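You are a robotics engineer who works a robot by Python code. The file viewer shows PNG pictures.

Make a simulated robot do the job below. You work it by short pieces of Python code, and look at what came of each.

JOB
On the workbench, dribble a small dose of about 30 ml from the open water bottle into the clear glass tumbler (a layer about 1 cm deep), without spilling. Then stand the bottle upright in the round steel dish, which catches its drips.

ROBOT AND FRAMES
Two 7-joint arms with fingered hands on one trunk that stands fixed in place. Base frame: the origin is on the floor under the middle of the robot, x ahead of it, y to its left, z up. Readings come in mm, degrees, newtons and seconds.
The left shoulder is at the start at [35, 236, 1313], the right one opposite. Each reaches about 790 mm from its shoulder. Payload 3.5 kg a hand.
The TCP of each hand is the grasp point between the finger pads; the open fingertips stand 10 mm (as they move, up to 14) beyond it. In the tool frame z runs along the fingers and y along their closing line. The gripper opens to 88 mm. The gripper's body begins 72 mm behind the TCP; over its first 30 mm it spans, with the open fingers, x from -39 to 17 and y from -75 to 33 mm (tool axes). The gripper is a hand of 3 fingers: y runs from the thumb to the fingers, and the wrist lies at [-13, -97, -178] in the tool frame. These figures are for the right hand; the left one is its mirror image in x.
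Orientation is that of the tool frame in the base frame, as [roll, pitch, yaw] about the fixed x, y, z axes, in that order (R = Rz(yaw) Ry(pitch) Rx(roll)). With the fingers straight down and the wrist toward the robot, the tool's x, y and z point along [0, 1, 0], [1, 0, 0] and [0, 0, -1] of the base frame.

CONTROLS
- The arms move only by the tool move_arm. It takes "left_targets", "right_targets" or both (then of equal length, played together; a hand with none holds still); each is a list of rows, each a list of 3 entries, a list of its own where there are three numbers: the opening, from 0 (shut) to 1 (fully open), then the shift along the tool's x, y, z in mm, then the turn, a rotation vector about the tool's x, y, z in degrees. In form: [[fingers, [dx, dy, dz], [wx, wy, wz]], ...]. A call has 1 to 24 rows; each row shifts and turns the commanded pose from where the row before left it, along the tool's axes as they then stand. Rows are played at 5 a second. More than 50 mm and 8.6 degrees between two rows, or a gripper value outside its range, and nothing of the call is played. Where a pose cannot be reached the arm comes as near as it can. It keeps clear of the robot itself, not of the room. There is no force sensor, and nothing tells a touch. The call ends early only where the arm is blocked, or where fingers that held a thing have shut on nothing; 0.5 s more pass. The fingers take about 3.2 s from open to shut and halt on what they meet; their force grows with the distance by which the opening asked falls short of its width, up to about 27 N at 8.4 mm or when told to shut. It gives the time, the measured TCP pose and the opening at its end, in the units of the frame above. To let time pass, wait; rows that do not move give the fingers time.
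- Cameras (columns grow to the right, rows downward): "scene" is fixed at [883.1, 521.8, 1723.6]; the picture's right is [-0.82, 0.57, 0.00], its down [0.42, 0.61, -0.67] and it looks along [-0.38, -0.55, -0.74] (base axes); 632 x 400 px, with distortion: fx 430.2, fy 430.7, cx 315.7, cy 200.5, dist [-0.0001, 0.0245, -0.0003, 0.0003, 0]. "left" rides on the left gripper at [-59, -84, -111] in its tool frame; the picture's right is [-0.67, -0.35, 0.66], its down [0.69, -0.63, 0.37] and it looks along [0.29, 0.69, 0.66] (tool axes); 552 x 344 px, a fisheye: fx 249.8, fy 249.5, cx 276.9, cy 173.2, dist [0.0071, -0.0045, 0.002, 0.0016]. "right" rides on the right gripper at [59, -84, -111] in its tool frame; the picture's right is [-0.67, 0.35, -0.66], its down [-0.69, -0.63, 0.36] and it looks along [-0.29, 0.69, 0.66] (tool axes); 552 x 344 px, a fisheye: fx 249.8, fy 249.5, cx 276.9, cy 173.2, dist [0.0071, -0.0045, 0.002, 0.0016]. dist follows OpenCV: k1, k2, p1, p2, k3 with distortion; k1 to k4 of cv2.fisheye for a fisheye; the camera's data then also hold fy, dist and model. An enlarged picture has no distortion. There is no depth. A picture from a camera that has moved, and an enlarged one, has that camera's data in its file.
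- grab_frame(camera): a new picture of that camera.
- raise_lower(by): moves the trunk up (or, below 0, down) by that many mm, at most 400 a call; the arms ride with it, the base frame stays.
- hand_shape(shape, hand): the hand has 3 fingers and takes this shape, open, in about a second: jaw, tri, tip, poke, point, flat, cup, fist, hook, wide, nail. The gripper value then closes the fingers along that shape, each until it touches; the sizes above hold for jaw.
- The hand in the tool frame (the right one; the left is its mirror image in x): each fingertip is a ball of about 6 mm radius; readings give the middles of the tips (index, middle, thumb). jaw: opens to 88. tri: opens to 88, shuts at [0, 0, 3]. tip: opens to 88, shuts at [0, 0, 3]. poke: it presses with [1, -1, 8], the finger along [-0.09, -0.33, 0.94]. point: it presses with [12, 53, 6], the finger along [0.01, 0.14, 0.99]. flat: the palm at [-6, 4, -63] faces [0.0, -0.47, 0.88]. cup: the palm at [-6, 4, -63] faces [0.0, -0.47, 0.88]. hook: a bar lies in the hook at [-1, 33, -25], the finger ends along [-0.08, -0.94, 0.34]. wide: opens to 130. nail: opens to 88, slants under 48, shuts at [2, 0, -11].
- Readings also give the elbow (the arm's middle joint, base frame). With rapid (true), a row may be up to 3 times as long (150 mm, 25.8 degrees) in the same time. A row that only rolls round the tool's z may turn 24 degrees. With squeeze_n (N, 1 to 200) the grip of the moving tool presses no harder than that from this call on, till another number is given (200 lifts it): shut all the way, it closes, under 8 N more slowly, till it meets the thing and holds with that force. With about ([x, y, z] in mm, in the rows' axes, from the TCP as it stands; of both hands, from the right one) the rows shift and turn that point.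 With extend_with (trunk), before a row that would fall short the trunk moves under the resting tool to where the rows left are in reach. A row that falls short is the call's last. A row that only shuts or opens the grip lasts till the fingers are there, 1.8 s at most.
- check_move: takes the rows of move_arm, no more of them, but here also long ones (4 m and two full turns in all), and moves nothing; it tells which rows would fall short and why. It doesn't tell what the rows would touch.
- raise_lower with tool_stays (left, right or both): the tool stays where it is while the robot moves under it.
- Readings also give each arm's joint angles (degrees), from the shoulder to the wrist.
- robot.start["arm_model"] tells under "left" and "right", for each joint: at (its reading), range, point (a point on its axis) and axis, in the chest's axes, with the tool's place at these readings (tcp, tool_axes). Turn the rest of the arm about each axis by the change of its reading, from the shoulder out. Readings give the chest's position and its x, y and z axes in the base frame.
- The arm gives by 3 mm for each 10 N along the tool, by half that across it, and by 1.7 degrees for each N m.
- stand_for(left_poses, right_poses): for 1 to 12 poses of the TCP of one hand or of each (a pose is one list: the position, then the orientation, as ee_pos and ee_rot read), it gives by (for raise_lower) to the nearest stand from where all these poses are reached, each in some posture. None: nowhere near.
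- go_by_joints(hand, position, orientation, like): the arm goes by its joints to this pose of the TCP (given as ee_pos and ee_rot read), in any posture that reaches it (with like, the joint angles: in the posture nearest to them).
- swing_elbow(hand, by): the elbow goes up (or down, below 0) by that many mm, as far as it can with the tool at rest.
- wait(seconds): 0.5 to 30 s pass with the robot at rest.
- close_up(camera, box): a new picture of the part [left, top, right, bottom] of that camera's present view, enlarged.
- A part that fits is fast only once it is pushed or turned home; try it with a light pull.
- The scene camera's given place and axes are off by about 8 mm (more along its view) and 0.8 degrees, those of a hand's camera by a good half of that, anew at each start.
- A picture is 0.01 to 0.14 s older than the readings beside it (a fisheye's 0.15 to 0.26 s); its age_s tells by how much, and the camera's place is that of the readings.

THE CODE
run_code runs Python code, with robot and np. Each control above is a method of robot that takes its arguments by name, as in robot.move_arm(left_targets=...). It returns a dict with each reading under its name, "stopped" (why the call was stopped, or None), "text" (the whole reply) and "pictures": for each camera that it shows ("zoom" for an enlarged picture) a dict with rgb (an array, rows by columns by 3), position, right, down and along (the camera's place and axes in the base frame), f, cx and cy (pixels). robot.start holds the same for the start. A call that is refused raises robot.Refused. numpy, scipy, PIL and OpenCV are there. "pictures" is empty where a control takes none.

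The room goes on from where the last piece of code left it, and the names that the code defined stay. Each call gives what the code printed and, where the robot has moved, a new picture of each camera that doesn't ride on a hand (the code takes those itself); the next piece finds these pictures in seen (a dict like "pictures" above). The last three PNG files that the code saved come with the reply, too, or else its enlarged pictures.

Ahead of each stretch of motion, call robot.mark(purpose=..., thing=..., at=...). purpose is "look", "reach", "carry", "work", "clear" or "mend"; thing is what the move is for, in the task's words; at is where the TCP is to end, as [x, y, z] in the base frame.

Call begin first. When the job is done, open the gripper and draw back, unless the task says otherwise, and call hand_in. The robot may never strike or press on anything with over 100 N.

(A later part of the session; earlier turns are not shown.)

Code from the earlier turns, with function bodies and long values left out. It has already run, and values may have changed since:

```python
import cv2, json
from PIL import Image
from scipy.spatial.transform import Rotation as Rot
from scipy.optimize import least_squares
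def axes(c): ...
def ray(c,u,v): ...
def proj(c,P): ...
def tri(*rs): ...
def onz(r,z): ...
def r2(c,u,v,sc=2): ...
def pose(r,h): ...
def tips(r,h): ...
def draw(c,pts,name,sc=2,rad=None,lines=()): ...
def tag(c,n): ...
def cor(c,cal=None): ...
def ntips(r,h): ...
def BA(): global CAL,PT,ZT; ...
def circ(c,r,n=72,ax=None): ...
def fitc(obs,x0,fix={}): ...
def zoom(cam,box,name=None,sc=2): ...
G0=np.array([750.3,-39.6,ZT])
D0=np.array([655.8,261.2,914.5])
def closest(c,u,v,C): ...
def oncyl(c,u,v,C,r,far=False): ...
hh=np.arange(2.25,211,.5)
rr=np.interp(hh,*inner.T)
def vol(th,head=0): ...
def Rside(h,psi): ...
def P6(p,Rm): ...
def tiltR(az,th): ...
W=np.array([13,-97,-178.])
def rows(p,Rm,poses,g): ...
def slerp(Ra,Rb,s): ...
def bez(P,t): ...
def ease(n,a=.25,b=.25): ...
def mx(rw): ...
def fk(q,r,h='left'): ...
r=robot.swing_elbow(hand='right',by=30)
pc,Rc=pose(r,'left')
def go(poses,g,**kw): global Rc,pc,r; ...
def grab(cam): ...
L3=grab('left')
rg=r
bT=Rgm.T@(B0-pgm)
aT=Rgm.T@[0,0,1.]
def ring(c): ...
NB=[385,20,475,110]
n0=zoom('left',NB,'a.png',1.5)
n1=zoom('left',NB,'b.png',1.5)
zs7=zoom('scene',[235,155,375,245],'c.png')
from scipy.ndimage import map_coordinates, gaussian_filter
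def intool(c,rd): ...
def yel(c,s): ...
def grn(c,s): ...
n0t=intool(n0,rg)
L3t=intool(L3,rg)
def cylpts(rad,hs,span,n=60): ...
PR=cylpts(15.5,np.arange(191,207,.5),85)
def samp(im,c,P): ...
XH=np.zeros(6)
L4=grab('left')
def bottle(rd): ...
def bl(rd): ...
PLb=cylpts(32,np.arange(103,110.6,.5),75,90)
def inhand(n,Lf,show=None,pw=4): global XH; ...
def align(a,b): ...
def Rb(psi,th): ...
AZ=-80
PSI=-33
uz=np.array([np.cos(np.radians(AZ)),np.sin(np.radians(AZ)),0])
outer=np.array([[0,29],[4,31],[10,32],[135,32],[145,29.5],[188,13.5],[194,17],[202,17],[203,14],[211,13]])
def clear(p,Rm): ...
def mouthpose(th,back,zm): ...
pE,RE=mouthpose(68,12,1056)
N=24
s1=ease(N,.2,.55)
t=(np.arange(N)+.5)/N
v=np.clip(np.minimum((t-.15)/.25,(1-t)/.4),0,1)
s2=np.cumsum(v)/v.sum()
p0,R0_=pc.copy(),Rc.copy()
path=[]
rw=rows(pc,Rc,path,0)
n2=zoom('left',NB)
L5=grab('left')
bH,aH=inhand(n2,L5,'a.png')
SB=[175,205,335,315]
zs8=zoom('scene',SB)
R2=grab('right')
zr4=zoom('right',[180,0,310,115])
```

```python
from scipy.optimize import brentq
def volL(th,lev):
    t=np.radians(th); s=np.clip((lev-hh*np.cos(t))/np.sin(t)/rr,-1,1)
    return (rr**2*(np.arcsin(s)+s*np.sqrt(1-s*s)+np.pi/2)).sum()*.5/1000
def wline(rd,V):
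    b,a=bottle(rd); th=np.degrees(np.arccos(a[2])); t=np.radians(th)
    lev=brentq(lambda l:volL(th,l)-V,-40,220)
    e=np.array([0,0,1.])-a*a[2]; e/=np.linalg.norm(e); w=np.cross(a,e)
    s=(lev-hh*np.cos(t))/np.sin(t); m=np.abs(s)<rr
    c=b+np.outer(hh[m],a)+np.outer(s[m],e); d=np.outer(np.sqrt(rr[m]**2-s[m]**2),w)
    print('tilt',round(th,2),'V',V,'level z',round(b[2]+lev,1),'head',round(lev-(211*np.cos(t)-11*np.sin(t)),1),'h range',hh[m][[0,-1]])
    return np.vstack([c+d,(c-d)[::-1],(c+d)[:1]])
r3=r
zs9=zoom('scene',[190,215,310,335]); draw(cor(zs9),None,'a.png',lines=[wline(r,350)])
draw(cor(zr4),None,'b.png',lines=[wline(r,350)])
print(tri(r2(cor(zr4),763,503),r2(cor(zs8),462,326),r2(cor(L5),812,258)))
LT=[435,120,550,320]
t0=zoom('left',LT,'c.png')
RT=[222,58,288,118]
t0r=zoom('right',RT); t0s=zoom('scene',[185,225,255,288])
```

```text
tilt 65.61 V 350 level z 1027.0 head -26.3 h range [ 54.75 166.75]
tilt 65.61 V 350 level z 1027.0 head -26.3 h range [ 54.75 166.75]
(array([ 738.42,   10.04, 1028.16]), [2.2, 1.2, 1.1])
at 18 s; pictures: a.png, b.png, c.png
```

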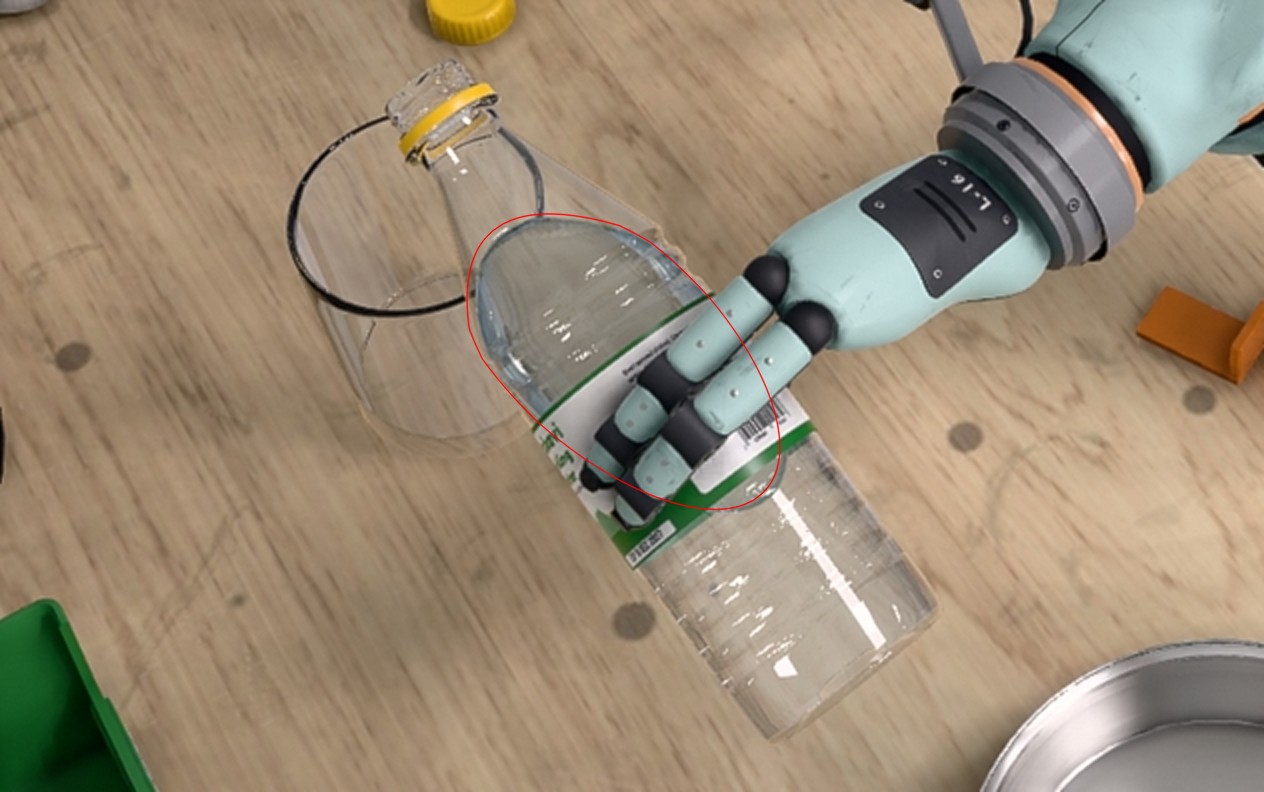

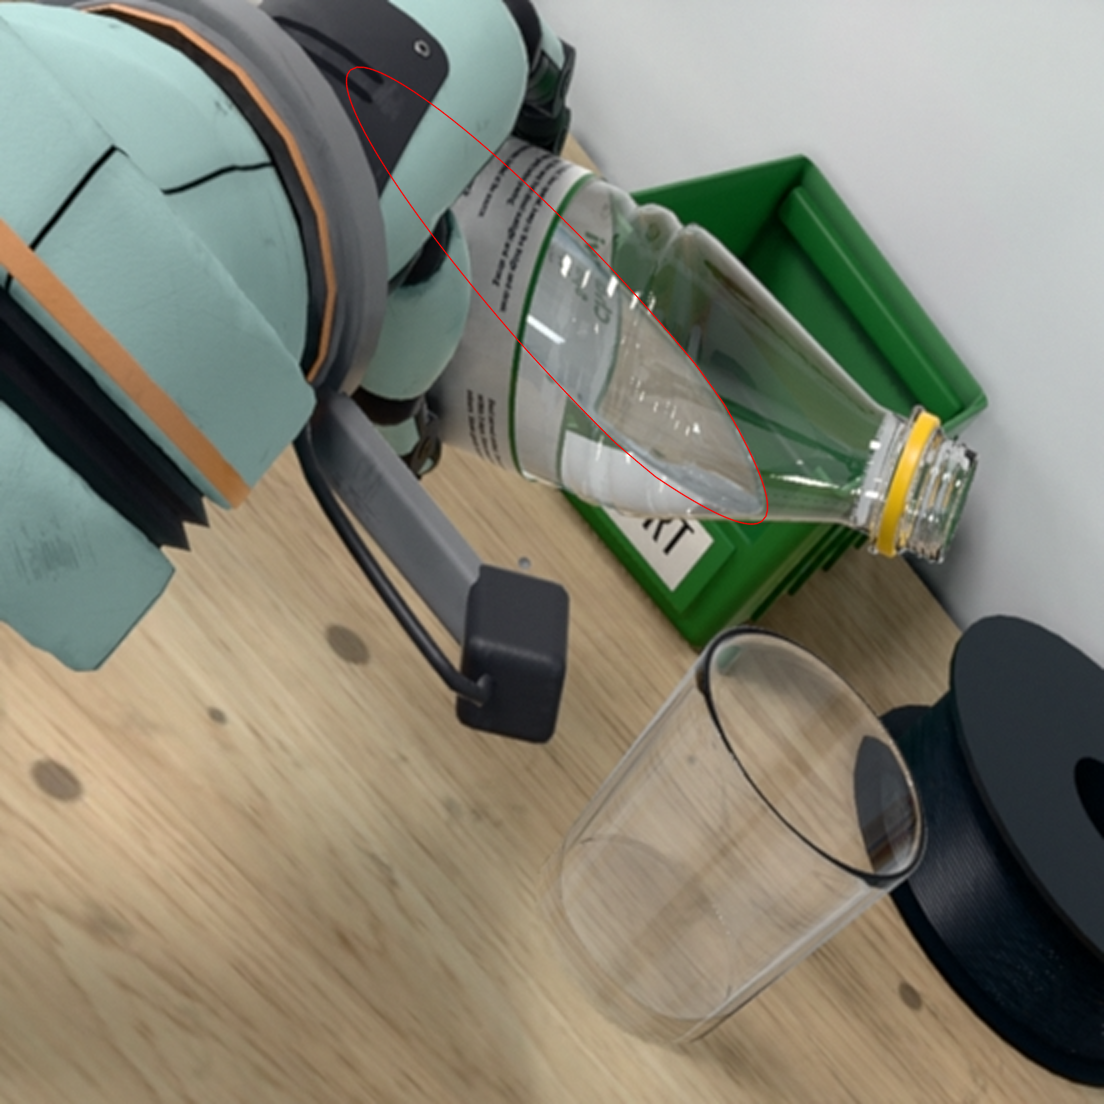

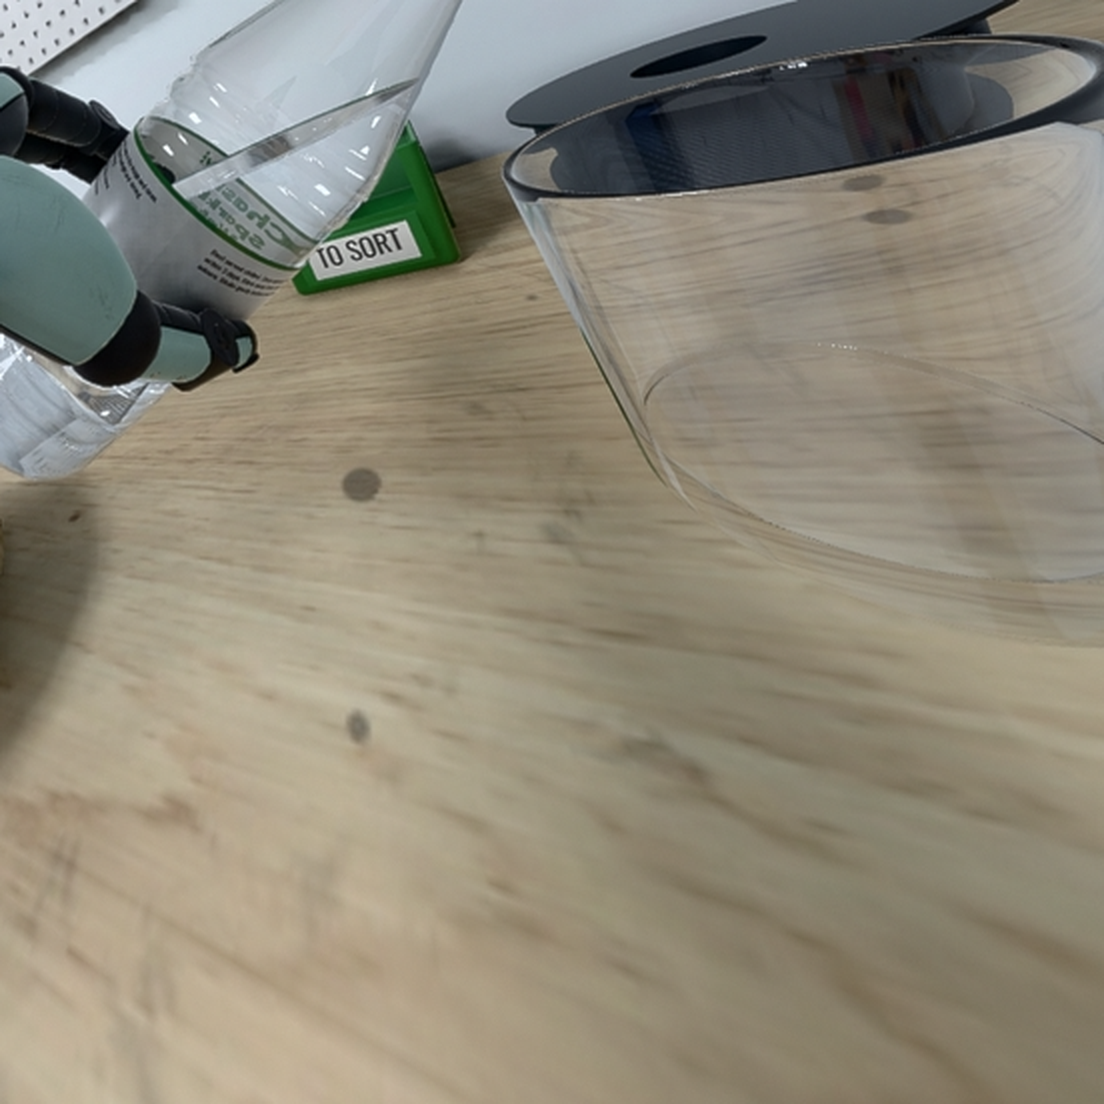

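```python
pF,RF=mouthpose(77.5,7,1033.5); print(clear(pF,RF))
p0,R0_=pc.copy(),Rc.copy()
path=[(p0+(pF-p0)*s,slerp(R0_,RF,s)) for s in ease(12,.3,.6)]
robot.mark(purpose='work',thing='dribble about 30 ml from the water bottle into the tumbler',at=[float(v) for v in mouthpose(81.5,7,1029)[0]])
go(path,0)
def look(V=350,pics=True):
    global bH,aH,Lc,zsc,zrc
    n=zoom('left',NB); Lc=grab('left'); bH,aH=inhand(n,Lc); print(clear(*pose(r,'left'))); wl=wline(r,V)
    zsc=zoom('scene',[185,222,285,288]); zrc=zoom('right',[215,35,300,120])
    if pics:
        draw(cor(Lc),None,'a.png'); draw(cor(zsc),None,'b.png'); draw(cor(zrc),None,'c.png')
look()
```

```text
[  77.5    55.92   10.3    37.13   80.52  749.08  -32.71 1033.5  1051.92]
t 20.9 stopped None pos [ 730.1   91.1 1002.7] err [-0.9   0.74  1.2 ] [ 0.15 -0.19 -0.31] open 49.2
  q [66.8, 23.2, -46.9, 75.1, 1.3, -79.8, 107.5] elbow [341.5, 276.4, 1021.5] R elbow [187.7, -363.5, 1418.3] chest [16.4, -0.5, 1147.6]
in-hand [ 0.28 -0.09  0.07 -0.6  -4.2  -0.56] cost 14.68 base [82.58 -0.73  1.01] mouth [-127.79    1.66  -15.07]
[  78.13   57.38   10.26   37.07   81.69  749.92  -32.44 1032.82 1052.41]
tilt 78.13 V 350 level z 1018.7 head -3.4 h range [  4.75 194.25]
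at 22 s; pictures: scene, a.png, b.png, c.png
```

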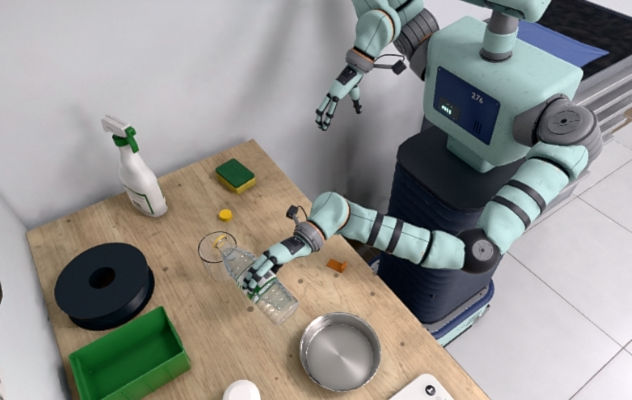

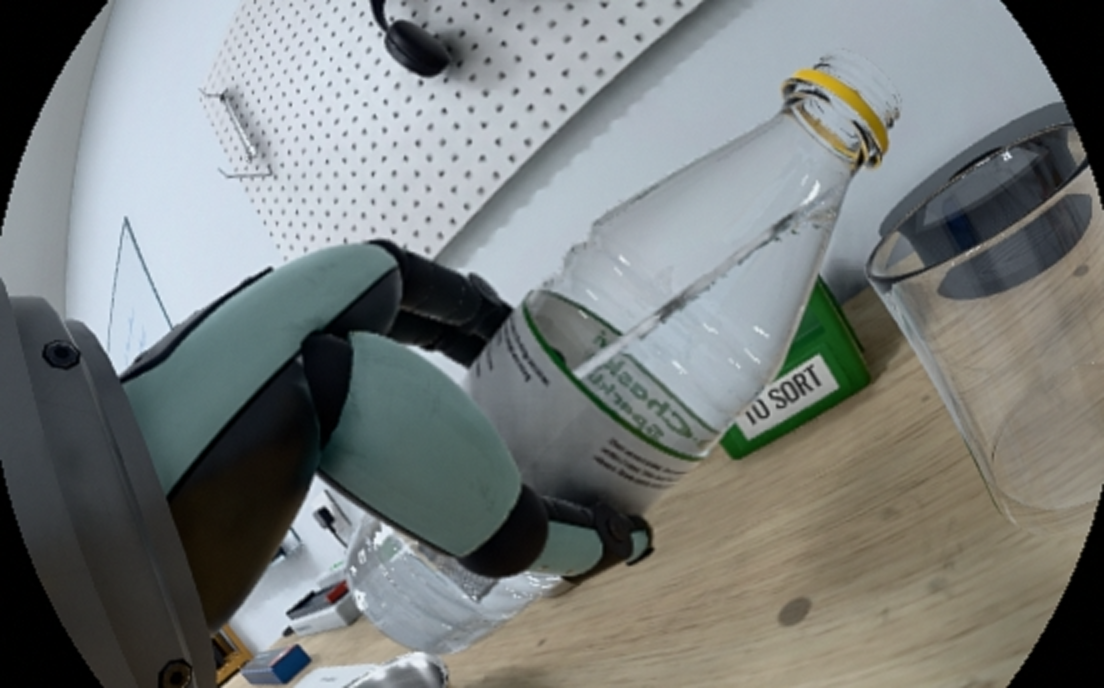

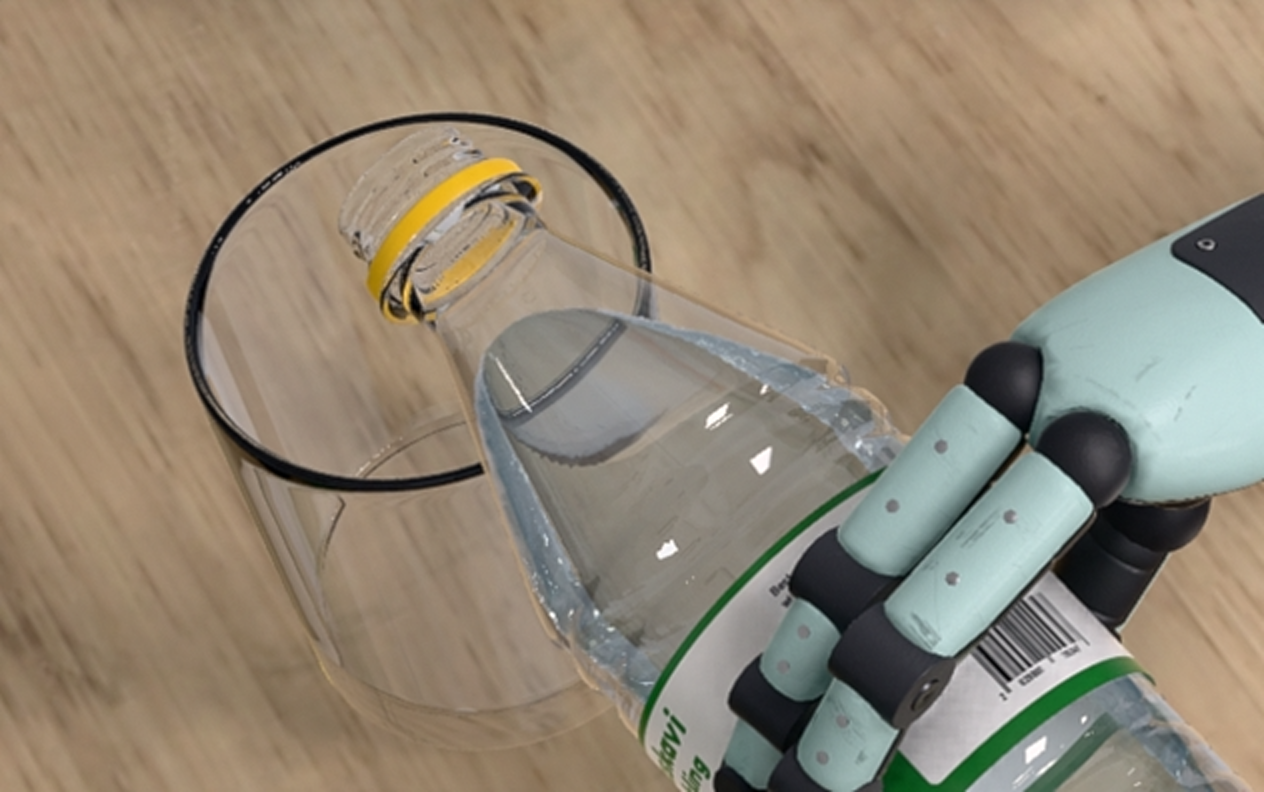

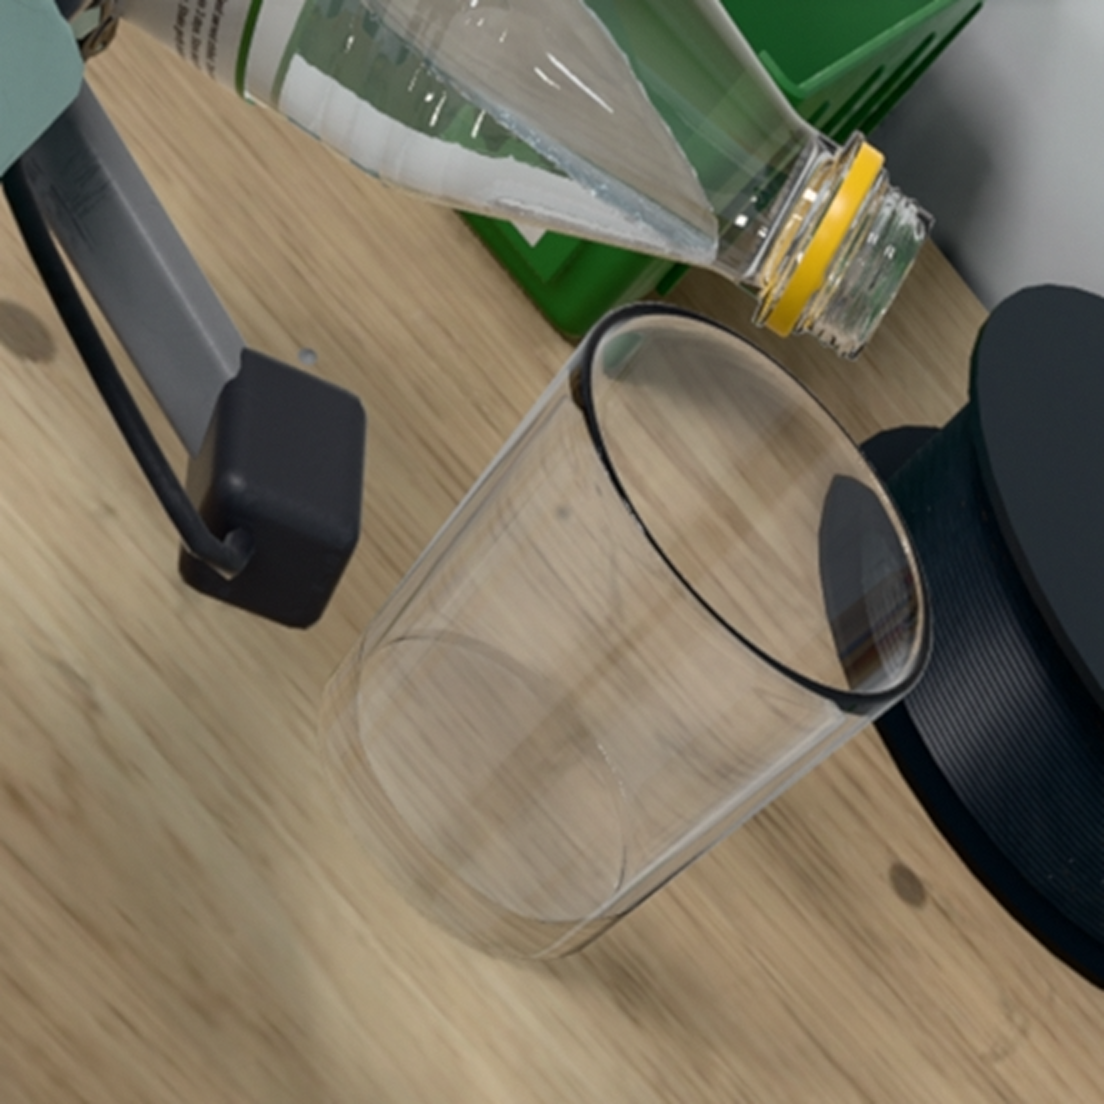

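```python
print(r['left_fingertips'],r['left_opening'])
b,a=bottle(r)
P,e=tri(r2(cor(zsc),505,328),r2(cor(zrc),716,250),r2(cor(Lc),837,203)); print(P,e,(P-b)@a,np.linalg.norm(np.cross(P-b,a)))
ls=[wline(r,350),wline(r,320)]
draw(cor(zsc),None,'a.png',lines=ls+bl(r)); 
zz=zoom('scene',[190,215,310,335]); draw(cor(zz),None,'b.png',lines=ls+bl(r))
LN=[340,15,500,175]
zn=zoom('left',LN); draw(cor(zn),None,'c.png',lines=ls+bl(r)+[circ(G0+[0,0,90.3],38.6)])
```

```text
[[-4.4, 32.9, 2.9], [10.5, 33.7, 2.7], [-0.9, -33.5, 3.3]] 49.2
[ 746.19   -6.5  1016.23] [0.9, 2.5, 3.0] 181.97019582862143 10.917266938251084
tilt 78.13 V 350 level z 1018.7 head -3.4 h range [  4.75 194.25]
tilt 78.13 V 320 level z 1015.4 head -6.6 h range [  2.25 185.25]
at 22 s; pictures: a.png, b.png, c.png
```

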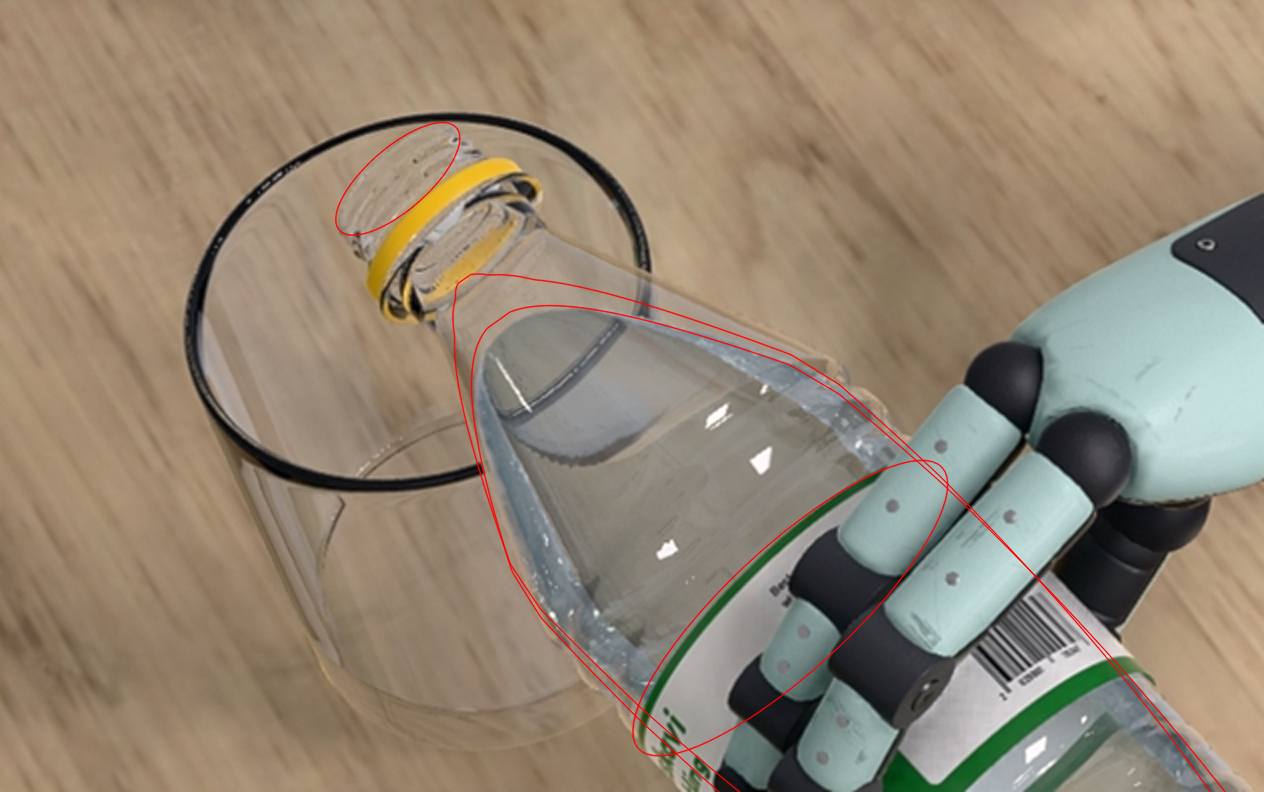

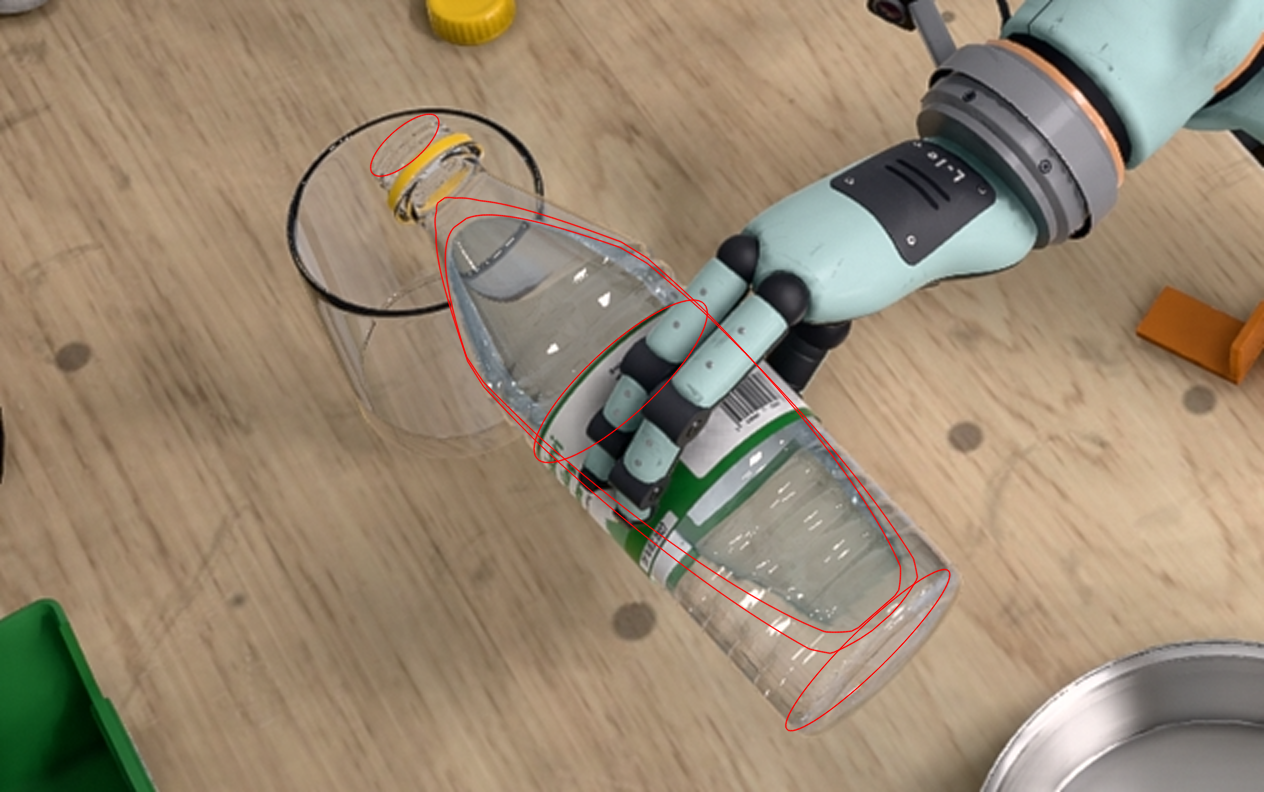

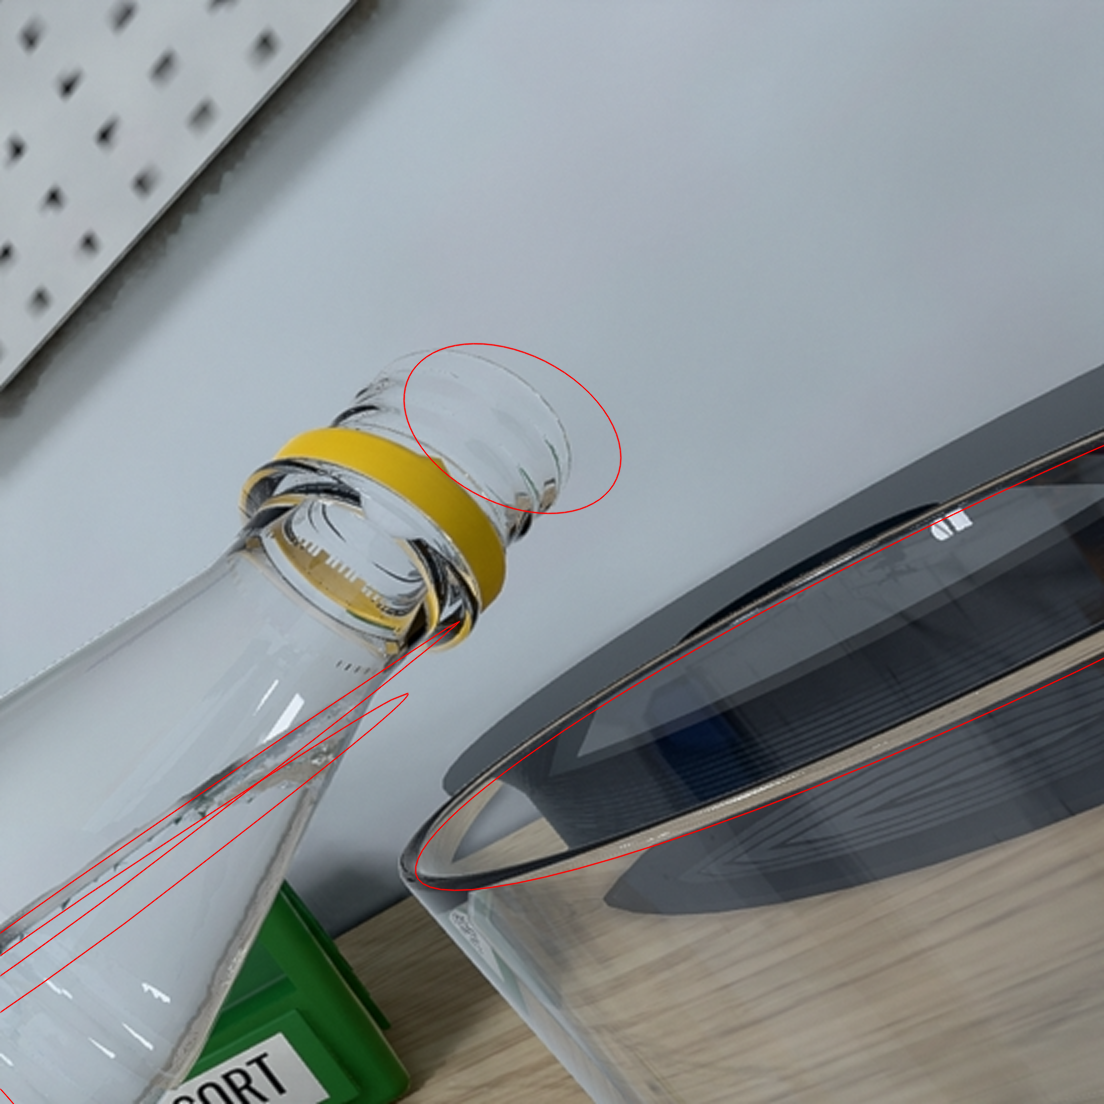

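```python
b,a=bottle(r); PIV=b+a*175
def tilt(d,n=5,hold=0):
    p0,R0_=pc.copy(),Rc.copy()
    path=[(PIV+tiltR(AZ,d*s)@(p0-PIV),tiltR(AZ,d*s)@R0_) for s in ease(n,.4,.5)]
    go(path+[path[-1]]*hold,0)
def look(V=335):
    global bH,aH,Lc,zsc,zrc,zn
    zrc=zoom('right',[215,35,300,120]); zsc=zoom('scene',[185,222,285,288]); n=zoom('left',NB); Lc=grab('left')
    bH,aH=inhand(n,Lc); print(clear(*pose(r,'left'))); wl=wline(r,V)
    draw(cor(Lc),None,'a.png'); draw(cor(zsc),None,'b.png'); draw(cor(zrc),None,'c.png')
tilt(1.7,7,2); look()
```

```text
t 23.4 stopped None pos [ 730.8   91.  1005.5] err [-0.08 -0.02  1.34] [-0.31  0.02  0.26] open 49.2
  q [67.2, 22.9, -46.7, 74.9, 1.8, -80.8, 106.3] elbow [342.0, 274.6, 1026.7] R elbow [187.7, -363.5, 1418.3] chest [16.4, -0.5, 1147.6]
in-hand [ 0.32 -0.06  0.05 -0.44 -3.65 -0.45] cost 14.22 base [82.62 -0.53  0.2 ] mouth [-127.9     1.48  -13.85]
[  79.87   62.38   10.35   39.24   81.86  752.9   -32.97 1031.87 1056.34]
tilt 79.87 V 335 level z 1019.6 head -1.4 h range [  2.25 202.75]
at 24 s; pictures: scene, a.png, b.png, c.png
```

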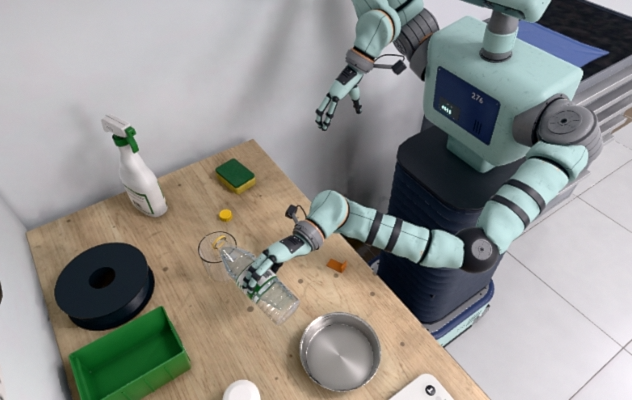

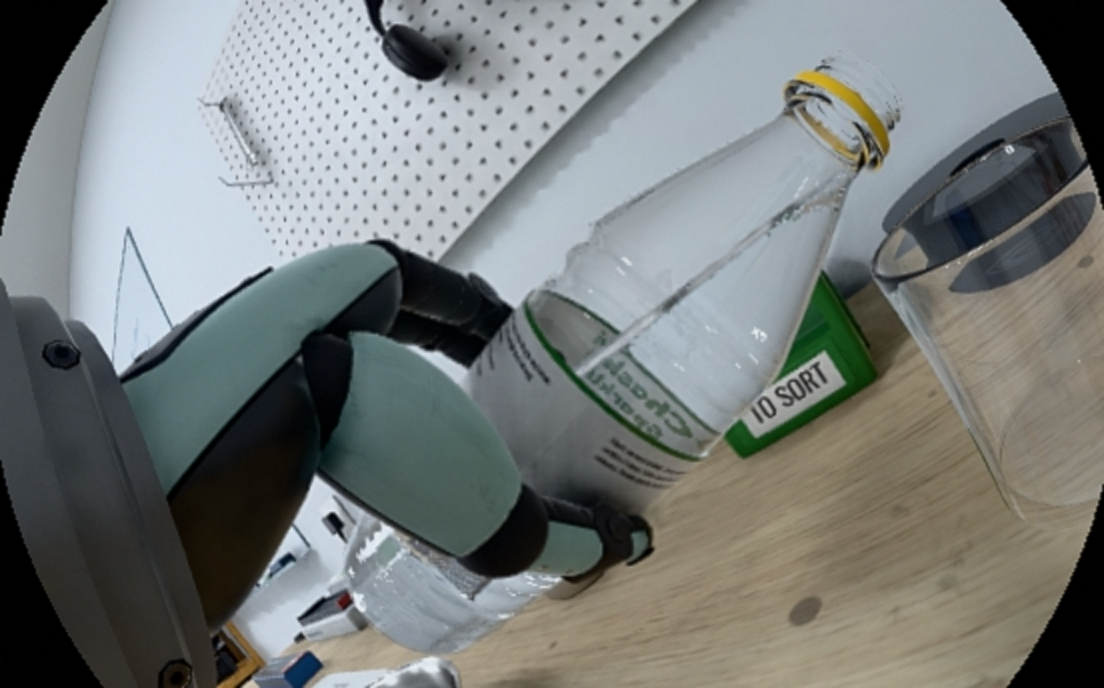

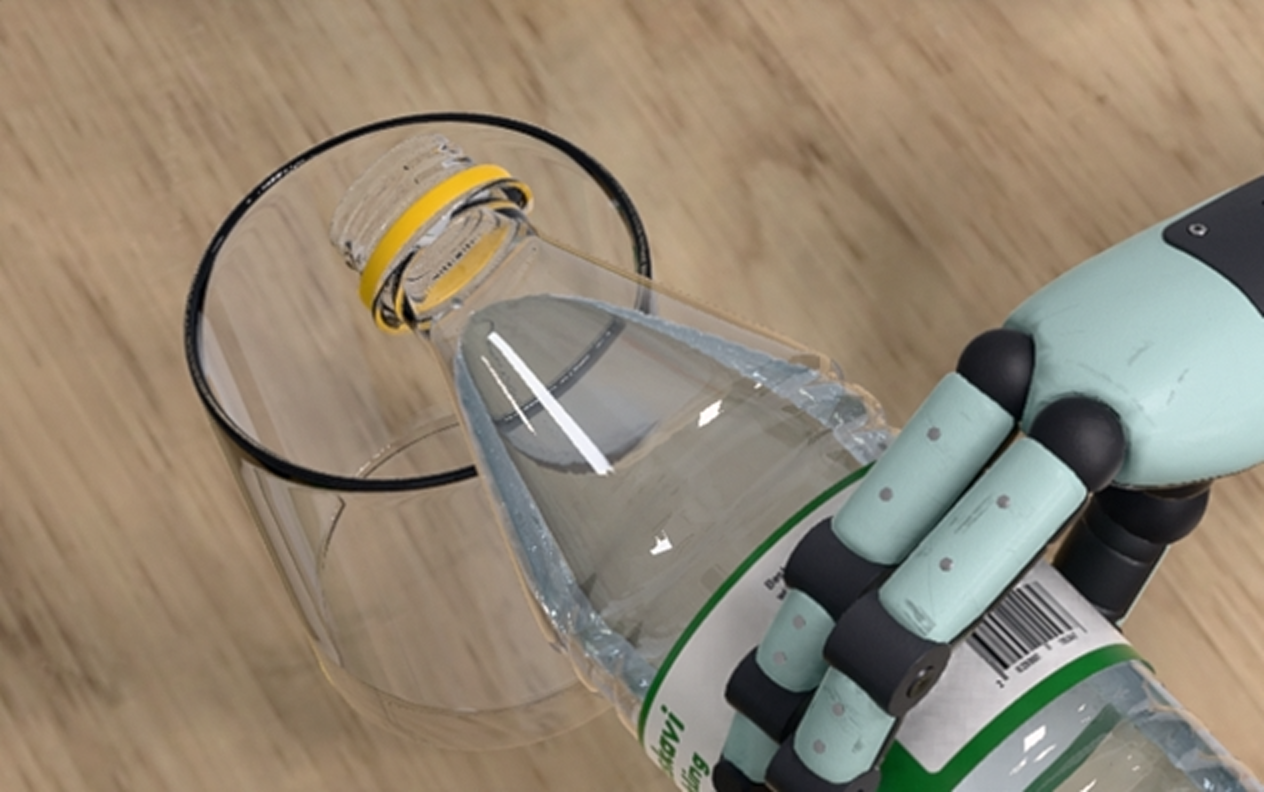

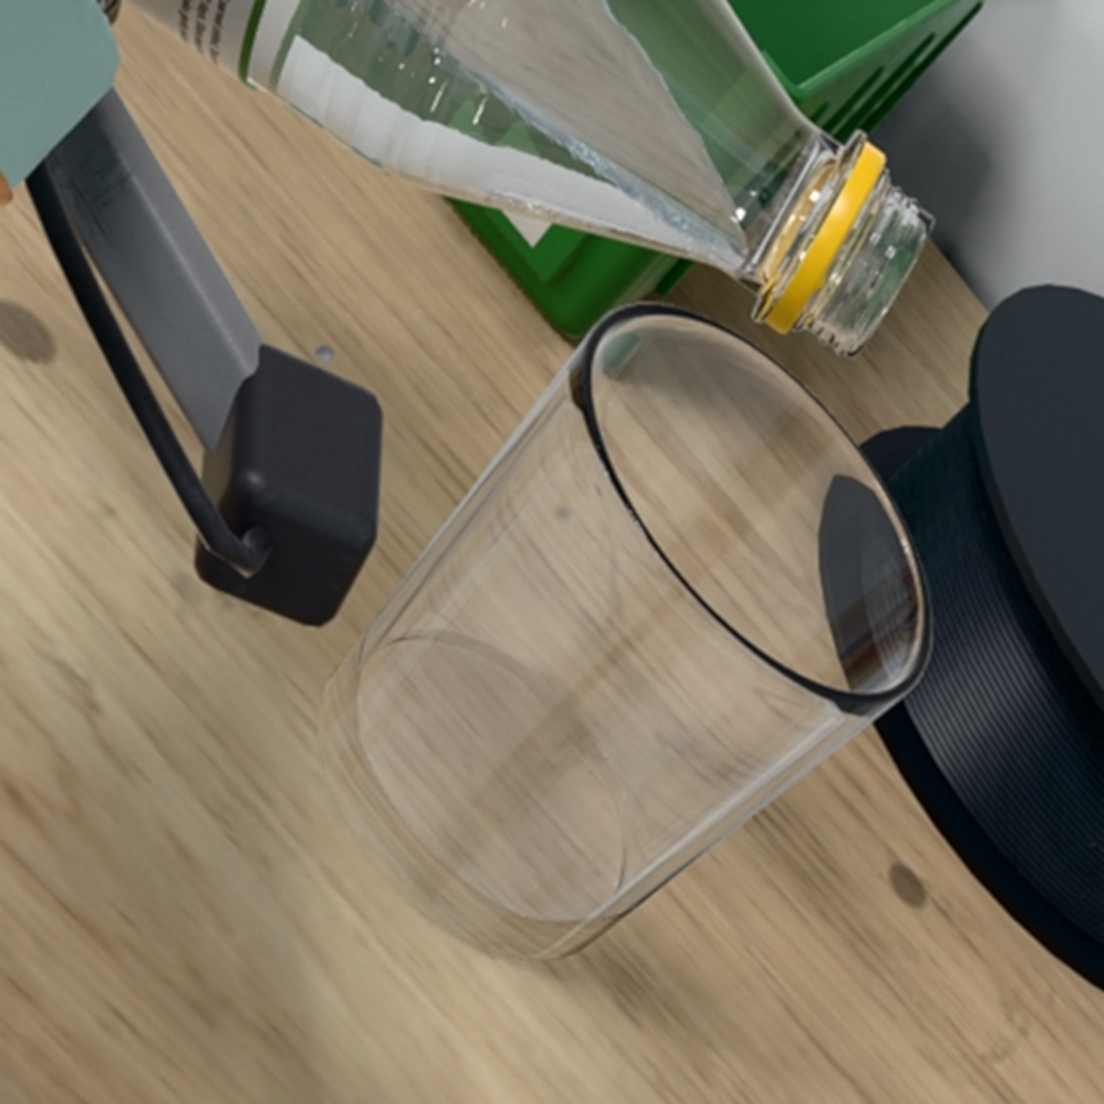

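```python
tilt(1.6,7,2); look(310)
```

```text
t 25.6 stopped None pos [ 730.9   91.4 1009. ] err [ 0.11 -0.17  2.33] [-0.14 -0.23 -0.2 ] open 49.2
  q [67.6, 23.1, -47.1, 74.9, 2.0, -80.7, 104.8] elbow [343.8, 273.5, 1027.5] R elbow [187.7, -363.5, 1418.3] chest [16.4, -0.5, 1147.6]
in-hand [ 0.29 -0.07  0.07 -0.56 -2.96 -0.42] cost 11.59 base [82.59 -0.52 -0.77] mouth [-128.09    1.38  -12.3 ]
[  82.08   68.49   10.67   42.15   83.33  753.11  -33.52 1030.46 1059.03]
tilt 82.08 V 310 level z 1020.2 head 0.6 h range [  2.25 210.75]
at 26 s; pictures: scene, a.png, b.png, c.png
```

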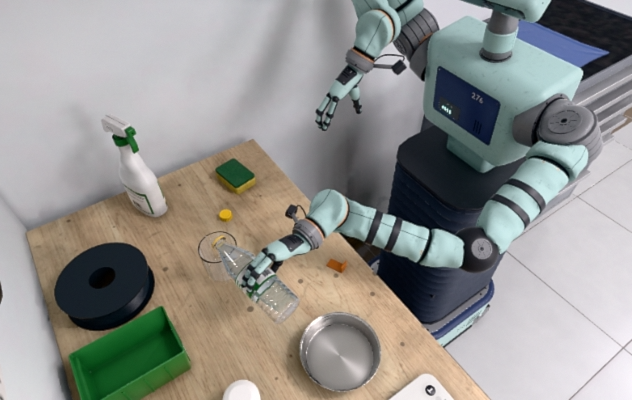

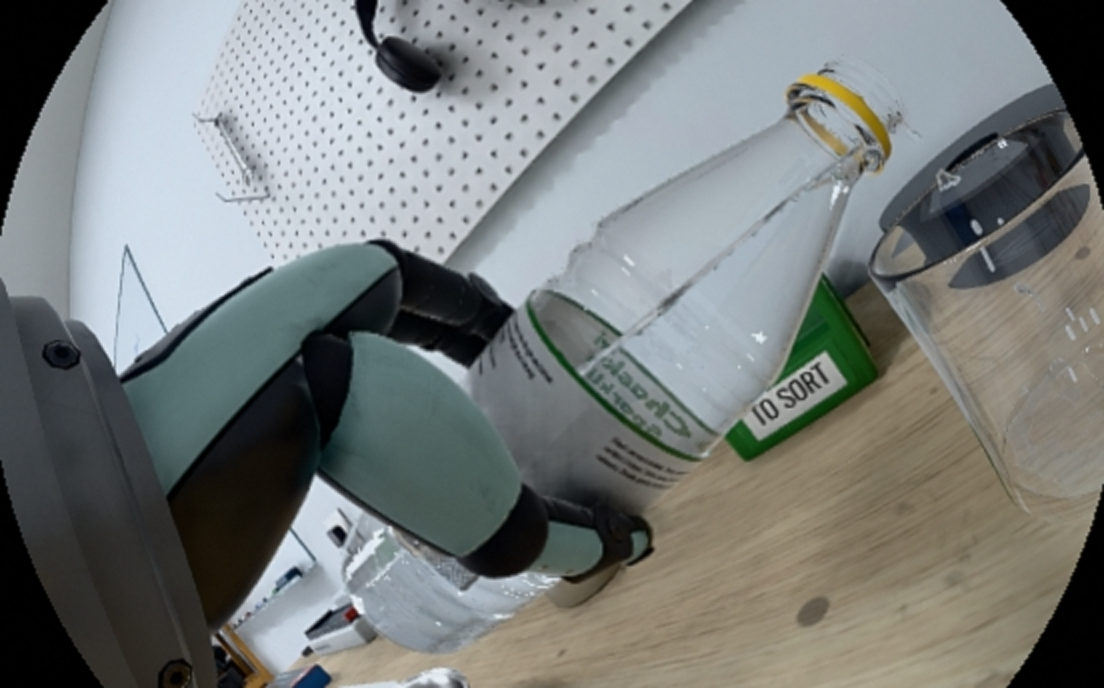

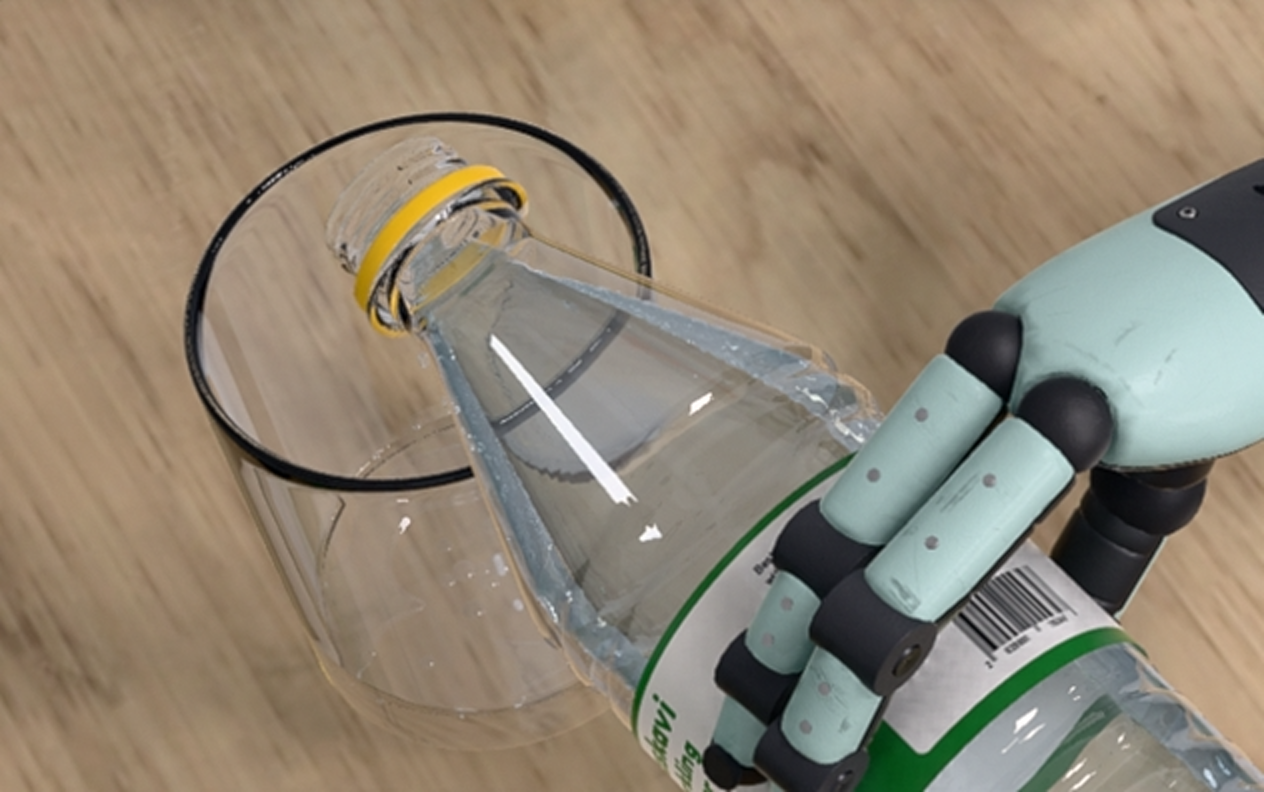

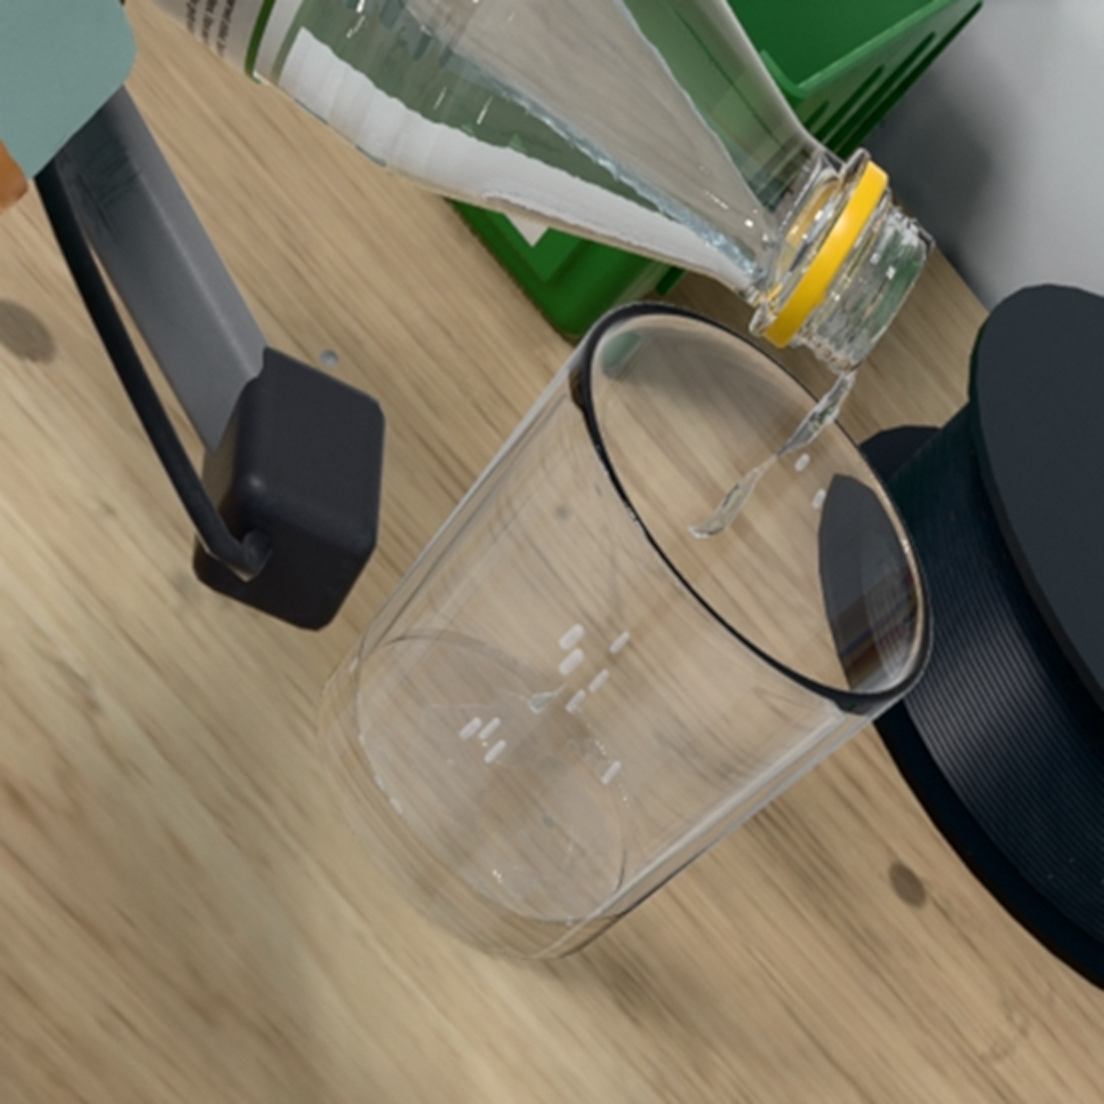

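```python
RB=[228,72,272,112]; SBt=[195,245,250,285]
w1=zoom('right',RT); w1s=zoom('scene',[185,225,255,288])
def upright(c,tgt,fov_mm,size=(1000,800)):
    c=cor(c); al=tgt-c['position']; dist=np.linalg.norm(al); al/=dist
    ri=np.cross(al,[0,0,1.]); ri/=np.linalg.norm(ri); dn=np.cross(al,ri)
    f=size[0]*dist/fov_mm; v=dict(position=c['position'],right=ri,down=dn,along=al,f=f,cx=size[0]/2,cy=size[1]/2)
    K1=np.array([[c['f'],0,c['cx']],[0,c['f'],c['cy']],[0,0,1]]);K2=np.array([[f,0,v['cx']],[0,f,v['cy']],[0,0,1]])
    H=K2@axes(v)@axes(c).T@np.linalg.inv(K1)
    v['rgb']=cv2.warpPerspective(np.ascontiguousarray(c['rgb']),H,size,flags=cv2.INTER_CUBIC); return v
def enh(a,k=2.5):
    a=a.astype(float); m=np.median(a.reshape(-1,3),axis=0); return np.clip((a-m)*k+140,0,255).astype(np.uint8)
u0=upright(t0r,G0+[0,0,48],100,(700,1000)); u1=upright(w1,G0+[0,0,48],100,(700,1000))
Image.fromarray(np.hstack([enh(u0['rgb']),enh(u1['rgb'])])).save('a.png')
v0=upright(t0s,G0+[0,0,45],100,(700,1000)); v1=upright(w1s,G0+[0,0,45],100,(700,1000))
Image.fromarray(np.hstack([enh(v0['rgb']),enh(v1['rgb'])])).save('b.png')
```

```text
at 29 s; pictures: a.png, b.png
```

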